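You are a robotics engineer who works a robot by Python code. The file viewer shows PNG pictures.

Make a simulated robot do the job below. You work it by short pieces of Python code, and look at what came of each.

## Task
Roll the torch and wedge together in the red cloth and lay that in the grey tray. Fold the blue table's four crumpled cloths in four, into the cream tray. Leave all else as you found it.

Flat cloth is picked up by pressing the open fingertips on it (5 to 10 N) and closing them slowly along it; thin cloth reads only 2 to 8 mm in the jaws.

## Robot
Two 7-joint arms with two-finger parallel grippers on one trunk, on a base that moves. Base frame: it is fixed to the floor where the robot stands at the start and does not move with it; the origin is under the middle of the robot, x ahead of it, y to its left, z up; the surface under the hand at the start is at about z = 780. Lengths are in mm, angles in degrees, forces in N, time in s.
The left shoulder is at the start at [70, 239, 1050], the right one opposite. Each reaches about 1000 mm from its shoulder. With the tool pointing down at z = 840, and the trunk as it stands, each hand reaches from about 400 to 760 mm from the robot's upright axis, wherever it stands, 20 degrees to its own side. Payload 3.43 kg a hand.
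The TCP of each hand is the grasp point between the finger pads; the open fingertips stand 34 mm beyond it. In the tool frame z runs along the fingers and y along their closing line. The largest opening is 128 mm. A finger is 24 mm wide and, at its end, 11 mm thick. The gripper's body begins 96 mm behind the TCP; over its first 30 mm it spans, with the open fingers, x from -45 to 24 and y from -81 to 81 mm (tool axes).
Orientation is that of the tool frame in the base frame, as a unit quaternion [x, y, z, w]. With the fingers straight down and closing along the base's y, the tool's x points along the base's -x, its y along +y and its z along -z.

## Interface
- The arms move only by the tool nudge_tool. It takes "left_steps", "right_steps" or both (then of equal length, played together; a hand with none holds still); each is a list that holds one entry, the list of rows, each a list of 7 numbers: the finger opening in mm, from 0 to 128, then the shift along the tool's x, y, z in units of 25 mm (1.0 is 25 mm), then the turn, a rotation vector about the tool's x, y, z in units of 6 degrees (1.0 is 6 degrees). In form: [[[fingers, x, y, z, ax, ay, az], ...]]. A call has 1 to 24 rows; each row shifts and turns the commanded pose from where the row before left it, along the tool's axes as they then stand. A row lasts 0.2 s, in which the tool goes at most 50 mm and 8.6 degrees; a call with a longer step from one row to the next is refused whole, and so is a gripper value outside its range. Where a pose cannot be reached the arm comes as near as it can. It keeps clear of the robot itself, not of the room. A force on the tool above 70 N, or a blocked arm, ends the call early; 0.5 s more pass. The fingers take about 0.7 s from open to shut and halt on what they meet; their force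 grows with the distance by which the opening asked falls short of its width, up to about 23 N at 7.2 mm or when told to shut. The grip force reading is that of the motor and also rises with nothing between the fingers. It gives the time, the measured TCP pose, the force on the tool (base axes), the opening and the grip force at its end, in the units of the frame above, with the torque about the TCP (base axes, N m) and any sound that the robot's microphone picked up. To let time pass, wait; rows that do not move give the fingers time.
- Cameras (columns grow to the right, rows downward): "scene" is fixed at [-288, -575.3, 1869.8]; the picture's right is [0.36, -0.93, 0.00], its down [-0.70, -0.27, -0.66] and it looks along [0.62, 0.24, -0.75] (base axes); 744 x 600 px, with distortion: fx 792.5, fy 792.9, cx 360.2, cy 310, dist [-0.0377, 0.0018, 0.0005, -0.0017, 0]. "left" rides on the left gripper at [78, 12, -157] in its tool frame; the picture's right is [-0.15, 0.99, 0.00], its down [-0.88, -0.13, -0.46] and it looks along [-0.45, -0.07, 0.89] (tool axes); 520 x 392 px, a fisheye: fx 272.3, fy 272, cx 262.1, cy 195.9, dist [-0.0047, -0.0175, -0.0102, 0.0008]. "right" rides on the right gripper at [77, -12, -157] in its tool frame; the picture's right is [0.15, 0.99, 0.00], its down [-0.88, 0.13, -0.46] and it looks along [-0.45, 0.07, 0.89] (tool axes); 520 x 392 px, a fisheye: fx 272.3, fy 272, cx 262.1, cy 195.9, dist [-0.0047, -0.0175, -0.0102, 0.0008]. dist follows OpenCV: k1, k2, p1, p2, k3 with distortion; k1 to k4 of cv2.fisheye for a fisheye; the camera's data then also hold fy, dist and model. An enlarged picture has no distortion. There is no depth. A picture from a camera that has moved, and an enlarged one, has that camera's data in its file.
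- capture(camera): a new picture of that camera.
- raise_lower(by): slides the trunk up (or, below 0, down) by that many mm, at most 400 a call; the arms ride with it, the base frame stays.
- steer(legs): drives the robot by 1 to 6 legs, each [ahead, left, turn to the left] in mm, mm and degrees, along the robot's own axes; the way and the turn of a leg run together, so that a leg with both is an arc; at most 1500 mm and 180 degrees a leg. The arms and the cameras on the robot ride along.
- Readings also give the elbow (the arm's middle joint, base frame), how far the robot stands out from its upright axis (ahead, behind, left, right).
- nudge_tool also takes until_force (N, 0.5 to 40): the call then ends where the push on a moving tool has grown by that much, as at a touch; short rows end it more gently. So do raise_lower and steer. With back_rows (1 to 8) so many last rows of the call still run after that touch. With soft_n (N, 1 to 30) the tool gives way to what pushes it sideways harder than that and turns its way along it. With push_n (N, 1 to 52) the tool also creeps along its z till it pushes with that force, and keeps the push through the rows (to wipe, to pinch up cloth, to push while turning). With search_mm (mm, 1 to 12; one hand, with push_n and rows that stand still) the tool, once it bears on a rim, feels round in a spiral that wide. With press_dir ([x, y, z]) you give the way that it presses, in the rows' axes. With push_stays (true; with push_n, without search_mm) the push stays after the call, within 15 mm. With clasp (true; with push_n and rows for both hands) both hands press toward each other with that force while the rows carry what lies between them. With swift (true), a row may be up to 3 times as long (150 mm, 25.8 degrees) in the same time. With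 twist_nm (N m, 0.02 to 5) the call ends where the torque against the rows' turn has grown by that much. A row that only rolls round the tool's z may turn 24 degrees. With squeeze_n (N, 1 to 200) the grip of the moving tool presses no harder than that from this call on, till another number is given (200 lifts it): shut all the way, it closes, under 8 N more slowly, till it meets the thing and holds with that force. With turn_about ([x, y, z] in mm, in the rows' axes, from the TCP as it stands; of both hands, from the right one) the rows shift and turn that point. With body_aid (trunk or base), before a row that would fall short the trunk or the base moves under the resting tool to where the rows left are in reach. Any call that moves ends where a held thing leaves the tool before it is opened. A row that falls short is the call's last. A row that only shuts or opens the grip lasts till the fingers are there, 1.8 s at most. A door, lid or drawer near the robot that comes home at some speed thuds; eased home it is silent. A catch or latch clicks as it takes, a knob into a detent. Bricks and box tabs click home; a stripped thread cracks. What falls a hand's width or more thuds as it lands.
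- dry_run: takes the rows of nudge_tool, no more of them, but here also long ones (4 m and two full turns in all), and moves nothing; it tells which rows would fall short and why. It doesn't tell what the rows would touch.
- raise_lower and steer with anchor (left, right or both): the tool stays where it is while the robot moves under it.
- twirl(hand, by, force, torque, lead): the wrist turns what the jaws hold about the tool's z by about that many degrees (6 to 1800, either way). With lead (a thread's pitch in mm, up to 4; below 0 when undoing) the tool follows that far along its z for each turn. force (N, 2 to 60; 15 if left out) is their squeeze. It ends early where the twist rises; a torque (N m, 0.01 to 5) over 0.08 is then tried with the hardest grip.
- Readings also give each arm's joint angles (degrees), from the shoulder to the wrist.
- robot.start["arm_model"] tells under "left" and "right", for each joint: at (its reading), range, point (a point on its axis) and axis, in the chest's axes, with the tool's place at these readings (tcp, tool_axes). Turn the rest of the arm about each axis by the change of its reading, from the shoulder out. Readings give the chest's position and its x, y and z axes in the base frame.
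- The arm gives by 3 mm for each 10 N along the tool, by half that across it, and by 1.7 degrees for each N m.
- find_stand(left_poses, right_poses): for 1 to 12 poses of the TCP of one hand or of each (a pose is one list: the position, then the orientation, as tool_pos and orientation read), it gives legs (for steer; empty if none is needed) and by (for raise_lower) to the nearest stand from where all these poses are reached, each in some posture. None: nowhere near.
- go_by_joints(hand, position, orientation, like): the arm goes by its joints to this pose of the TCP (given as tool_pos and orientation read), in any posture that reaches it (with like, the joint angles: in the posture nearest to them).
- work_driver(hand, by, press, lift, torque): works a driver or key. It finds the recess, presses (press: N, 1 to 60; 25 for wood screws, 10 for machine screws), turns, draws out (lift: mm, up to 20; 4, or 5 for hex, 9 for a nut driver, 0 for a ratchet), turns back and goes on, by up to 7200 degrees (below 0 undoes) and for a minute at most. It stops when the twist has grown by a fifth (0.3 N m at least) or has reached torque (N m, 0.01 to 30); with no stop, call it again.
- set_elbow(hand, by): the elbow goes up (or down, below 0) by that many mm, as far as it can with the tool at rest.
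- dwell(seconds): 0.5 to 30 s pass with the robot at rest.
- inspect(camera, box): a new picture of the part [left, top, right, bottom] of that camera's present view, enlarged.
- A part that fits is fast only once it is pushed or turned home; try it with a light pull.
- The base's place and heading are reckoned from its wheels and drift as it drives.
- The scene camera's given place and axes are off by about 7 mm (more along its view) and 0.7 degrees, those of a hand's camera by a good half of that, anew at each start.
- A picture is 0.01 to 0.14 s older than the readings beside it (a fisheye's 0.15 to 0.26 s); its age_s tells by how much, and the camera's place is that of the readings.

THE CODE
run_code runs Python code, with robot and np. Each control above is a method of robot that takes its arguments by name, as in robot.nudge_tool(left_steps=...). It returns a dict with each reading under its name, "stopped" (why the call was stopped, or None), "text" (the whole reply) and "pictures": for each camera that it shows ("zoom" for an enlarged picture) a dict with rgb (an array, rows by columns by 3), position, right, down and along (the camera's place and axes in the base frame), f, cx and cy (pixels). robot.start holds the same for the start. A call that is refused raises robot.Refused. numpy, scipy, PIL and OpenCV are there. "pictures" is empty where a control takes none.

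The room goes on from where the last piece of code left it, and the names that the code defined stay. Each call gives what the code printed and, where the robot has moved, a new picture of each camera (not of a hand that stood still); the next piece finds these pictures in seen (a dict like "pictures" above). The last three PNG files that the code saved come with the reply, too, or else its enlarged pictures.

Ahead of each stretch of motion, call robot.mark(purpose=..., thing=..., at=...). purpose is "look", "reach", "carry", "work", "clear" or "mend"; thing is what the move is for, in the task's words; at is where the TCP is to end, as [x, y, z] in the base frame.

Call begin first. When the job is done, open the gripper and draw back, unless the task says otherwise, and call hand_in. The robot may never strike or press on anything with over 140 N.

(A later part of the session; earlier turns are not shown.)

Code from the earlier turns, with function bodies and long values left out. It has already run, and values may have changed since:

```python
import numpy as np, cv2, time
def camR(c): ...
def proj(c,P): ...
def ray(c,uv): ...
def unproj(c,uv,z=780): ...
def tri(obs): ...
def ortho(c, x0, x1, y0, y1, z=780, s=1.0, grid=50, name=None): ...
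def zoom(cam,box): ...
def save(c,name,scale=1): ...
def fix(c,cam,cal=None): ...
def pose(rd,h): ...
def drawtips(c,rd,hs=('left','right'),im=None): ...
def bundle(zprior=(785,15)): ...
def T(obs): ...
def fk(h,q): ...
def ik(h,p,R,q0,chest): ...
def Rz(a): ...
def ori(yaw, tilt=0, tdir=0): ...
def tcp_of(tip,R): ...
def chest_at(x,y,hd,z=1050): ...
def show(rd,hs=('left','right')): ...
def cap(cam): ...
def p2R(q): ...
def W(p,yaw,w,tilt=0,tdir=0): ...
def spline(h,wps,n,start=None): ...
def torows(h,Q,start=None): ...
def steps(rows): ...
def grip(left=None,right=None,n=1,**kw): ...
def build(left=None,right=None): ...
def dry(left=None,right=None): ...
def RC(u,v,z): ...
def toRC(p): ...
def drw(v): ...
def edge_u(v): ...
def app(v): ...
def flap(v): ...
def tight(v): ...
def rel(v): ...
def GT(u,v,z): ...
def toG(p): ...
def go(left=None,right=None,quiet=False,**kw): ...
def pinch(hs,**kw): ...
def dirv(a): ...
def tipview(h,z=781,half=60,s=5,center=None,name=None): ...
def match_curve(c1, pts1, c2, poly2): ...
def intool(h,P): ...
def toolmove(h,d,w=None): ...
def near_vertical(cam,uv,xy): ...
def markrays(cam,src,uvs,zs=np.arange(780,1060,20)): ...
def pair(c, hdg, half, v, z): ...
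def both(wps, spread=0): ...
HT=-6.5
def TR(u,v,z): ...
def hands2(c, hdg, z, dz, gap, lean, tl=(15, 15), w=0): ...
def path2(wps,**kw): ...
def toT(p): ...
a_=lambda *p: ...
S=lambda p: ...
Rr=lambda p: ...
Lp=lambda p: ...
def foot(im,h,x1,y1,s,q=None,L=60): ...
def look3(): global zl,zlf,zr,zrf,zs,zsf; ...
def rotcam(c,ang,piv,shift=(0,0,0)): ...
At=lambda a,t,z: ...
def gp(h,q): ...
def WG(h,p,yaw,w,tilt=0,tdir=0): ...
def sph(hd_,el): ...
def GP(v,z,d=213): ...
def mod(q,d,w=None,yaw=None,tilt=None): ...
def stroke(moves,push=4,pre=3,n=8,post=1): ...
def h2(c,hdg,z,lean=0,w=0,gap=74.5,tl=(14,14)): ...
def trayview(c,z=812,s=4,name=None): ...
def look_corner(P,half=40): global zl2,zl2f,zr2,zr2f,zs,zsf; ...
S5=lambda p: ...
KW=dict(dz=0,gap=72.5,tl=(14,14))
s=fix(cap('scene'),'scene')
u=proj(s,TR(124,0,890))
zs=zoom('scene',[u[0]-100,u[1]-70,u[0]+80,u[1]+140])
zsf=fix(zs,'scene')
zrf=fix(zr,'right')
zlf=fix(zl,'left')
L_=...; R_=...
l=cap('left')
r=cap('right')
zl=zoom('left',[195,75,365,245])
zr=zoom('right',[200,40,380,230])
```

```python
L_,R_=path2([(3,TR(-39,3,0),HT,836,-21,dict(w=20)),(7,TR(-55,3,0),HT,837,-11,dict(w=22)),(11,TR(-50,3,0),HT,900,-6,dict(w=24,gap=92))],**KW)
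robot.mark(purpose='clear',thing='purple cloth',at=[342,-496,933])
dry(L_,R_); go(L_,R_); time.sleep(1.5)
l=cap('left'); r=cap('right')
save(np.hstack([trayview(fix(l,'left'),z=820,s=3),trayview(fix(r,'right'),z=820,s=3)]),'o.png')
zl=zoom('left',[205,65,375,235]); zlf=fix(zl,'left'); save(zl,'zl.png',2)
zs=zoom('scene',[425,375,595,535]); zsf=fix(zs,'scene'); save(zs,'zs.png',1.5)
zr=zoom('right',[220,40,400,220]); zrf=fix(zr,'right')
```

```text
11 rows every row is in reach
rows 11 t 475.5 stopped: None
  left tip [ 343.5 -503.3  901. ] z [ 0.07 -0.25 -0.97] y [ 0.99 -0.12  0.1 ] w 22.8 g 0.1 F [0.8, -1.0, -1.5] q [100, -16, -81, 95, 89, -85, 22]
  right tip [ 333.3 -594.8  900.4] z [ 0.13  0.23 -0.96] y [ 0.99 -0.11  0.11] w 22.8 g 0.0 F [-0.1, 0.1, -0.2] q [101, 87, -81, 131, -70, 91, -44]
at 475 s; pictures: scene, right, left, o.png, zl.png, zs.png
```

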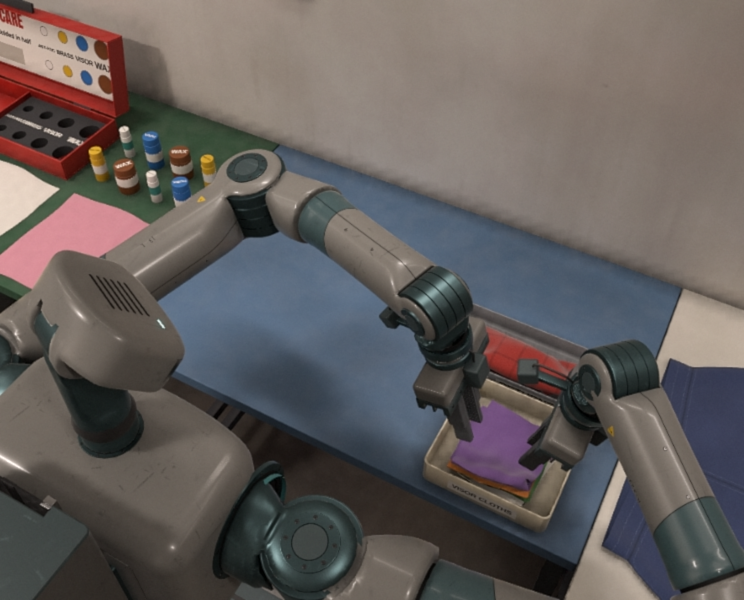

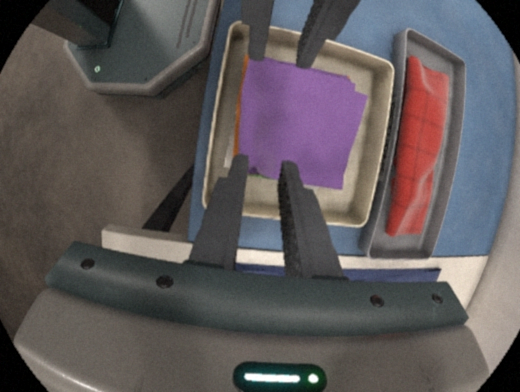

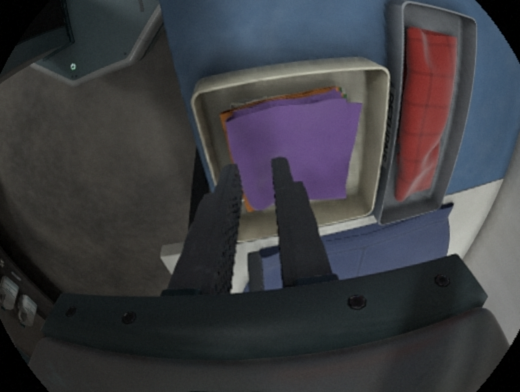

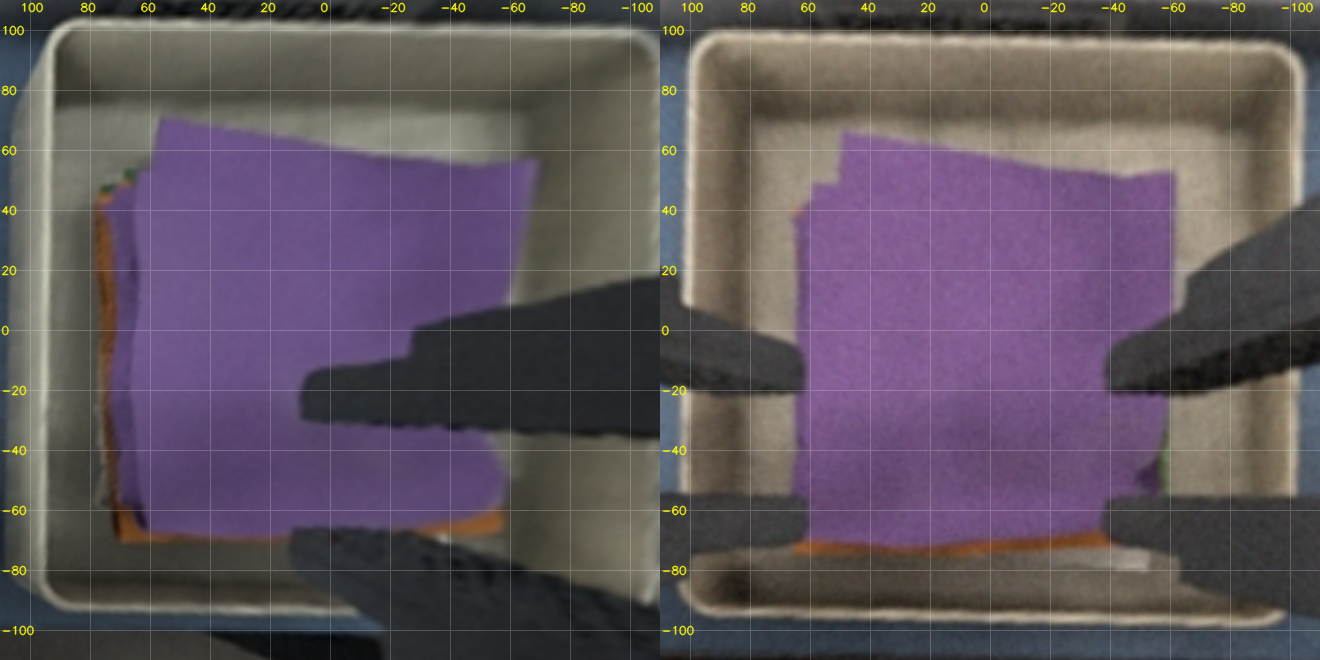

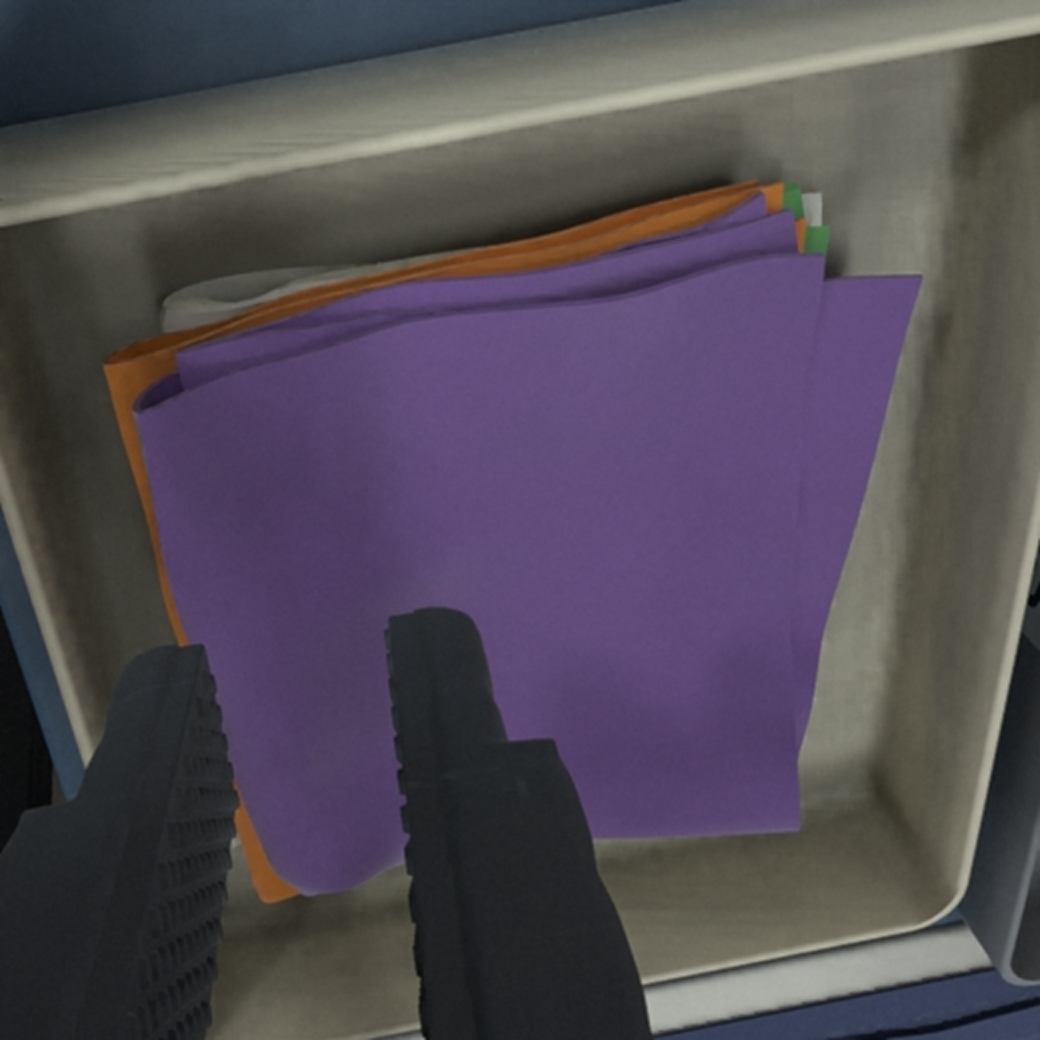

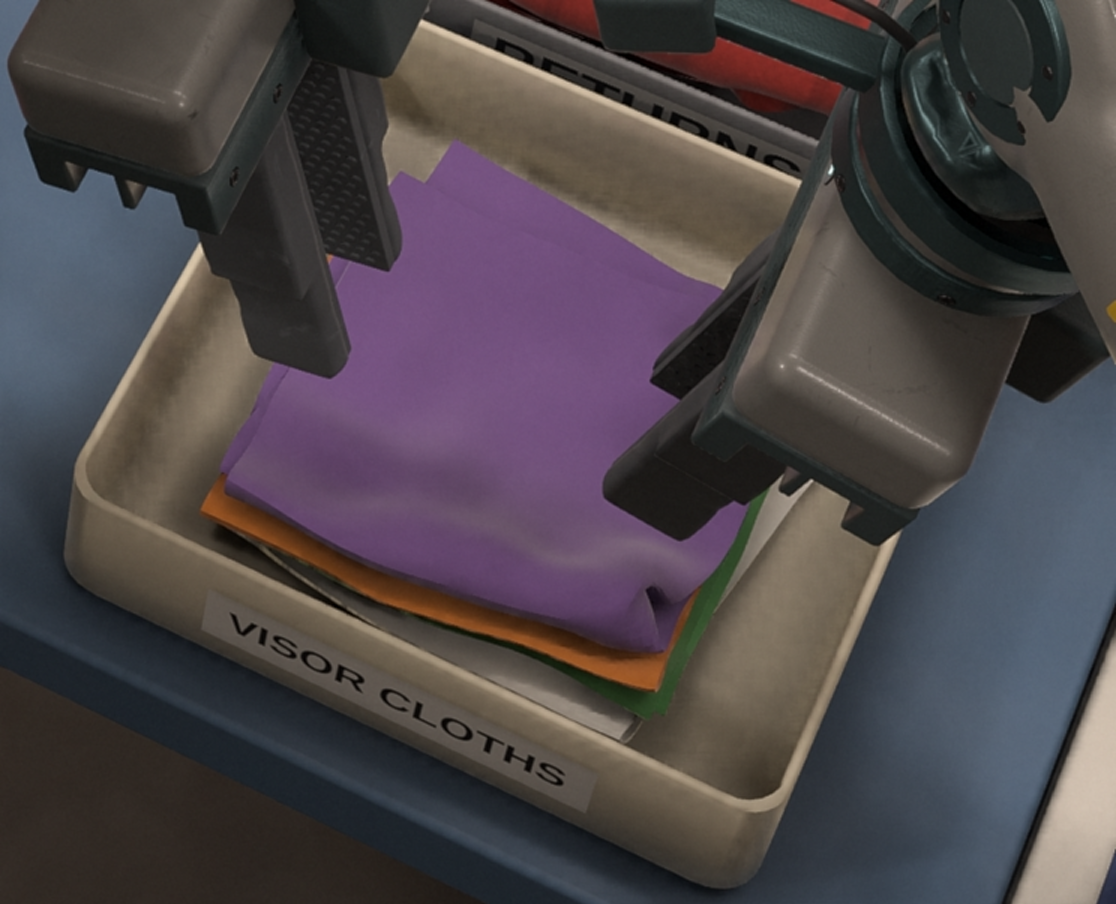

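```python
zr2=zoom('right',[325,60,385,120]); zr2f=fix(zr2,'right'); save(zr2,'zr2.png',1.8)
zl2=zoom('left',[318,72,378,132]); zl2f=fix(zl2,'left'); save(zl2,'zl2.png',1.8)
save(zr,'zr.png',1.8)
```

```text
at 475 s; pictures: zr2.png, zl2.png, zr.png
```

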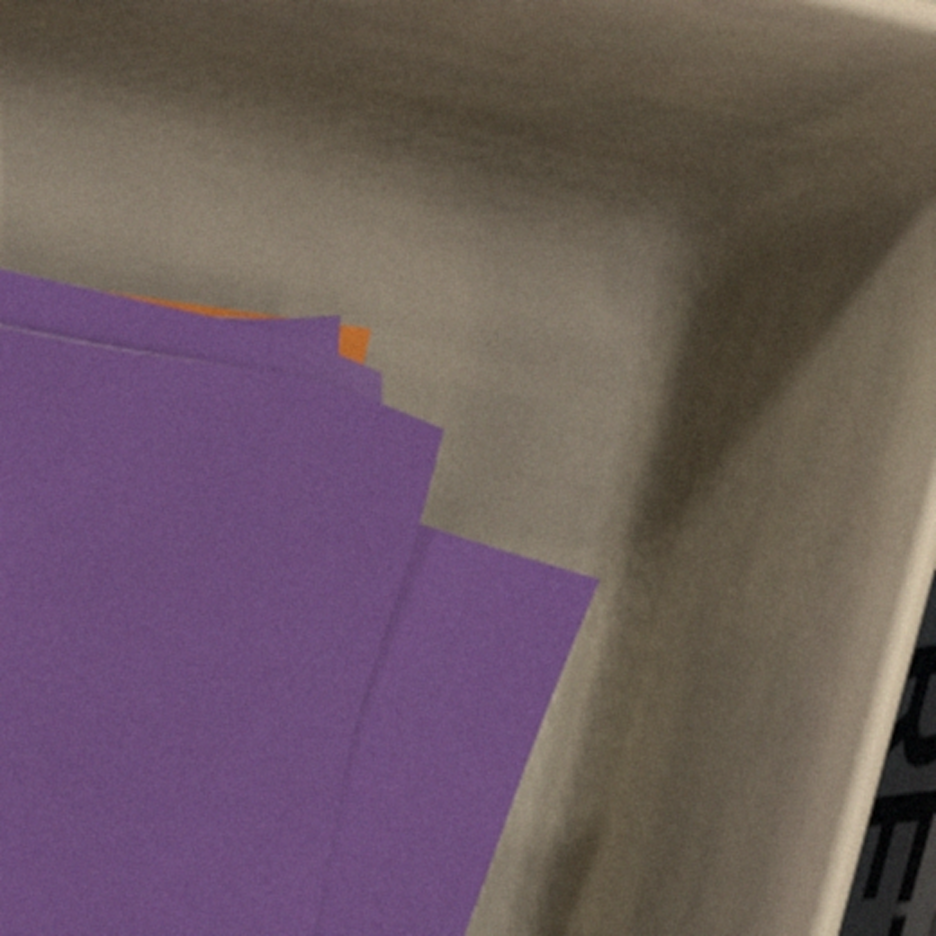

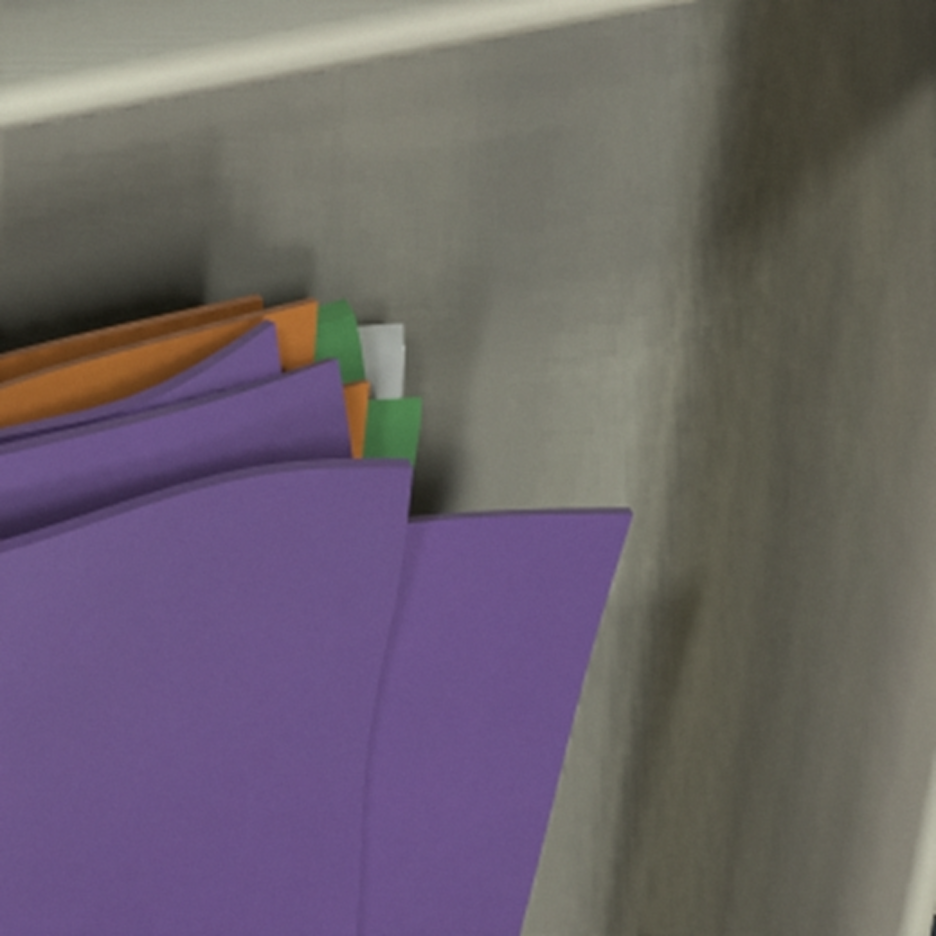

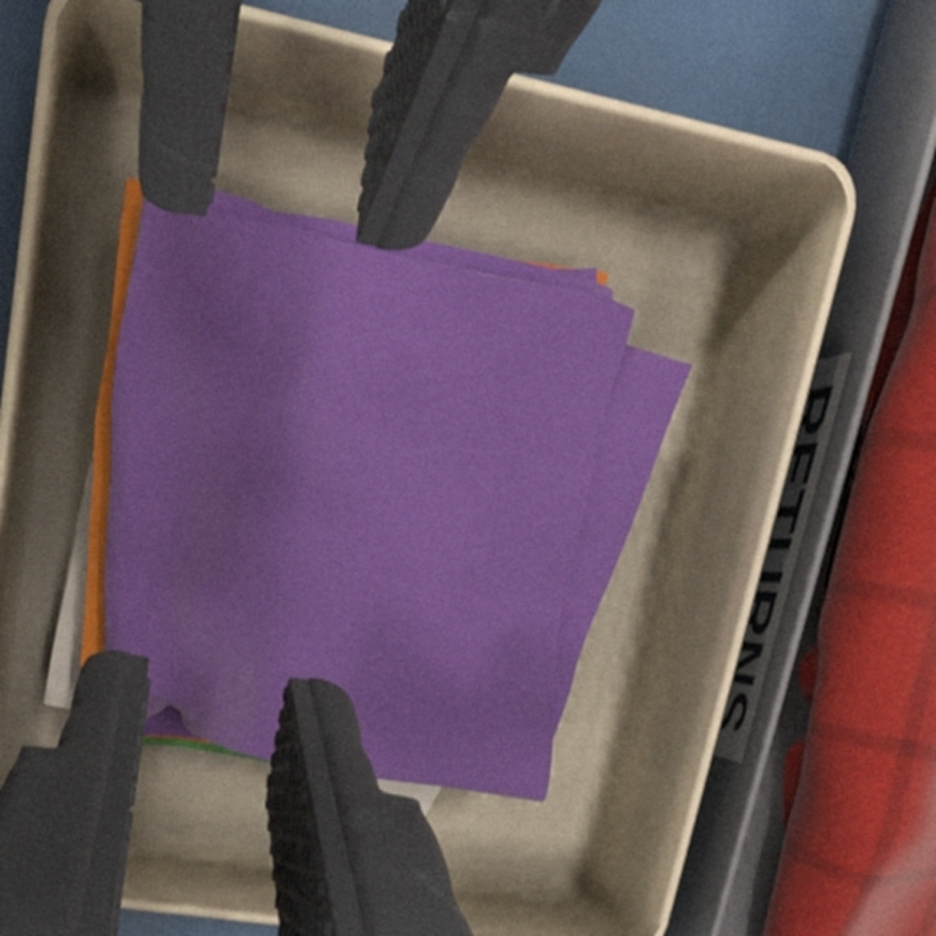

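```python
Cs=[]
for nm,a_r,a_l in [('bottom',(339,317),(272,324)),('2nd',(381,373),(338,361)),('3rd (inner top)',(599,579),(631,514)),('top',(443,430),(411,464)),('orange top',(370,329),(318,300))]:
    p_,e_=T([(zr2f,Lp(a_r)),(zl2f,Lp(a_l))]); print(nm,toT(p_),e_); Cs.append(toT(p_)[0])
Cs=np.array(Cs[:4]); print(np.linalg.norm(Cs[:,None,:2]-Cs[None,:,:2],axis=2).round(0), np.linalg.norm(Cs[:,:2]-Cs[:,:2].mean(0),axis=1).round(0))
for nm,a_r,a_l in [('far right',(544,800),(799,830))]:
    p_,e_=T([(zrf,Lp(a_r)),(zlf,Rr(a_l))]); print(nm,toT(p_),e_)
for nm,a_s,a_l in [('near left',(226,487),(135,411)),('near right',(660,648),(315,893)),('near right bump',(655,570),(345,885))]:
    p_,e_=T([(zsf,S5(a_s)),(zlf,Rr(a_l))]); print(nm,toT(p_),e_)
```

```text
bottom [[ 46.8  70.3 805. ]] [1.6, 1.6]
2nd [[ 52.1  66.3 804.9]] [1.8, 1.8]
3rd (inner top) [[ 75.2  51.3 809.9]] [1.8, 1.8]
top [[ 55.2  60.4 813. ]] [1.7, 1.7]
orange top [[ 51.2  70.6 802.5]] [1.8, 1.8]
[[ 0.  7. 34. 13.]
 [ 7.  0. 28.  7.]
 [34. 28.  0. 22.]
 [13.  7. 22.  0.]] [13.  7. 21.  3.]
far right [[ 51.5 -61.2 828.6]] [2.0, 2.0]
near left [[-67.   62.9 823.9]] [0.8, 0.8]
near right [[-55.4 -55.9 821.6]] [1.3, 1.3]
near right bump [[-46.1 -45.9 835. ]] [2.1, 2.1]
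at 475 s; pictures: none, as the robot has not moved
```

```python
robot.mark(purpose='clear',thing='cream tray with the folded cloths',at=[440,-290,1030])
L_=[(6,W((385,-360,955),-85,50,9,-95)),(15,W((470,-40,990),-60,70,0,0))]
R_=[(6,W((365,-555,960),-92,50,10,70)),(15,W((440,-290,996),-80,70,4,45))]
dry(L_,R_); go(L_,R_); time.sleep(1.5)
s=cap('scene'); s0=robot.start['pictures']['scene']
save(np.vstack([s0['rgb'],s['rgb']]),'cmp.png',1.3)
zt=zoom('scene',[415,290,655,540]); save(zt,'zt.png',1.6)
r=cap('right'); save(r,'r.png',2)
```

```text
15 rows every row is in reach
rows 15 t 480.3 stopped: None
  left tip [470.1 -39.6 988.5] z [-0. -0. -1.] y [ 0.87  0.5  -0.  ] w 70.4 g 0.0 F [0.2, 0.2, -0.7] q [111, 41, -81, 120, 116, -101, 29]
  right tip [ 440.7 -290.   995.3] z [ 0.05  0.04 -1.  ] y [0.98 0.17 0.06] w 70.8 g 0.1 F [-0.2, 0.0, 0.3] q [112, 29, -81, 117, -66, 96, -16]
at 480 s; pictures: scene, right, left, cmp.png, zt.png, r.png
```

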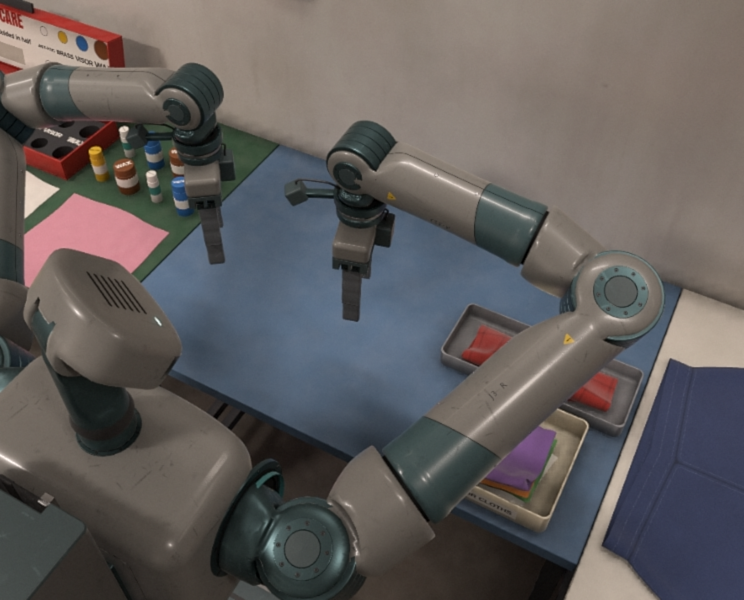

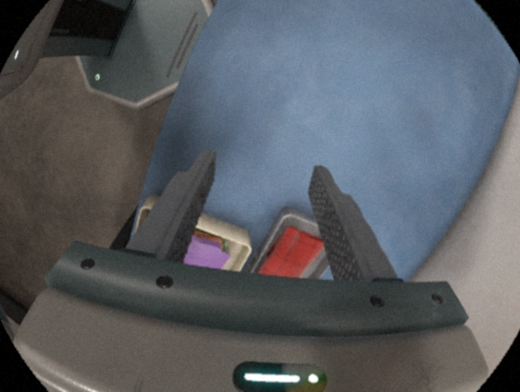

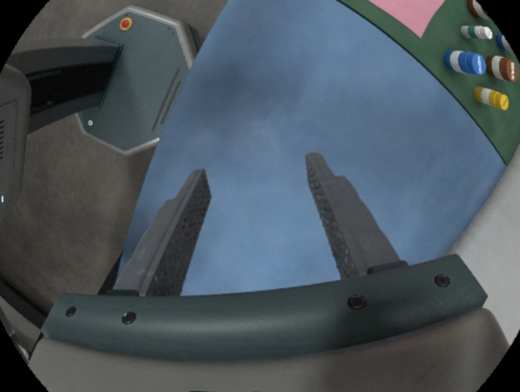

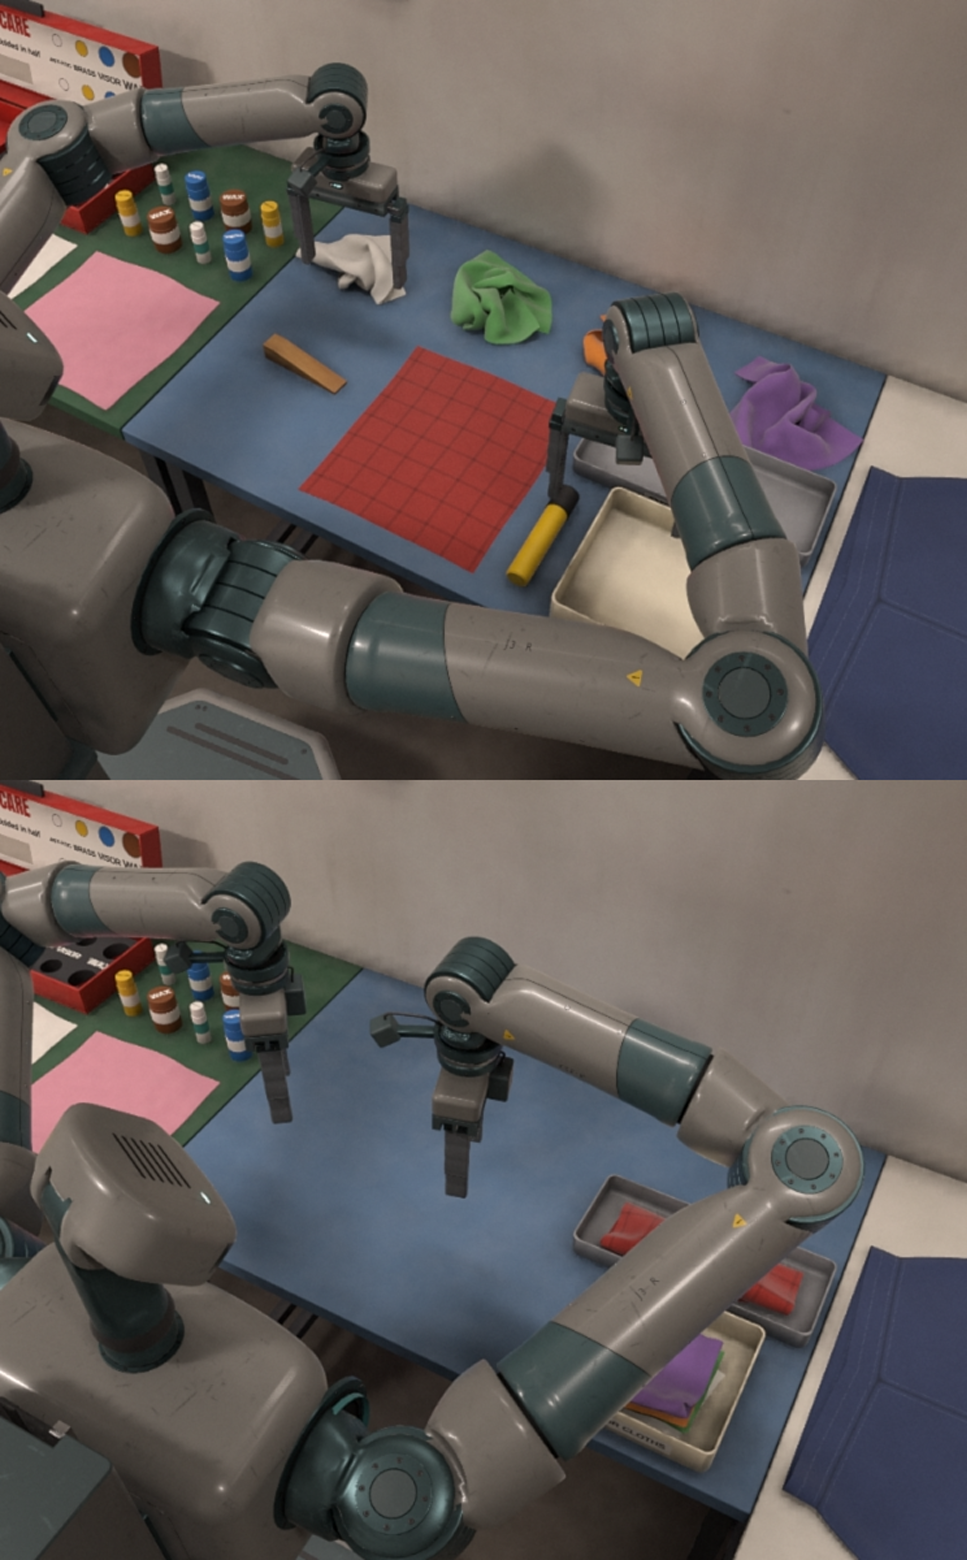

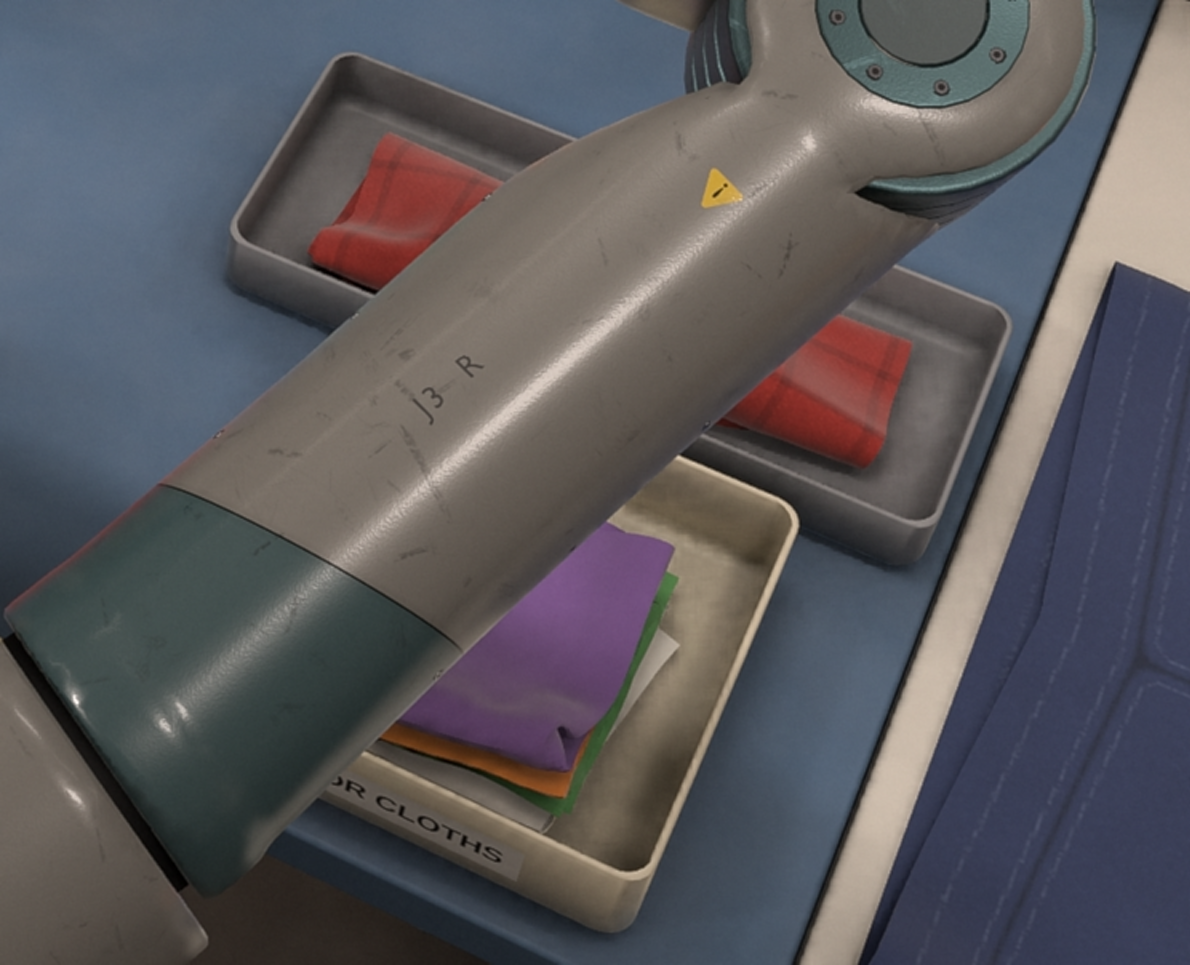

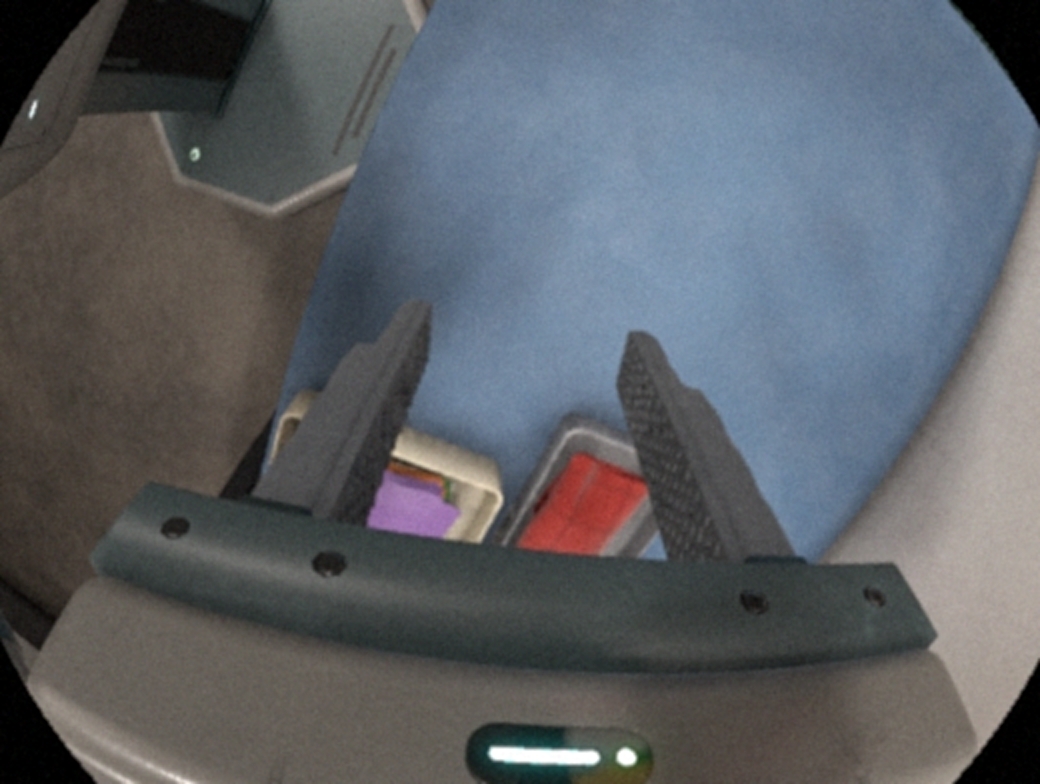

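Request:
hand_in()

```text
Handed in.
```

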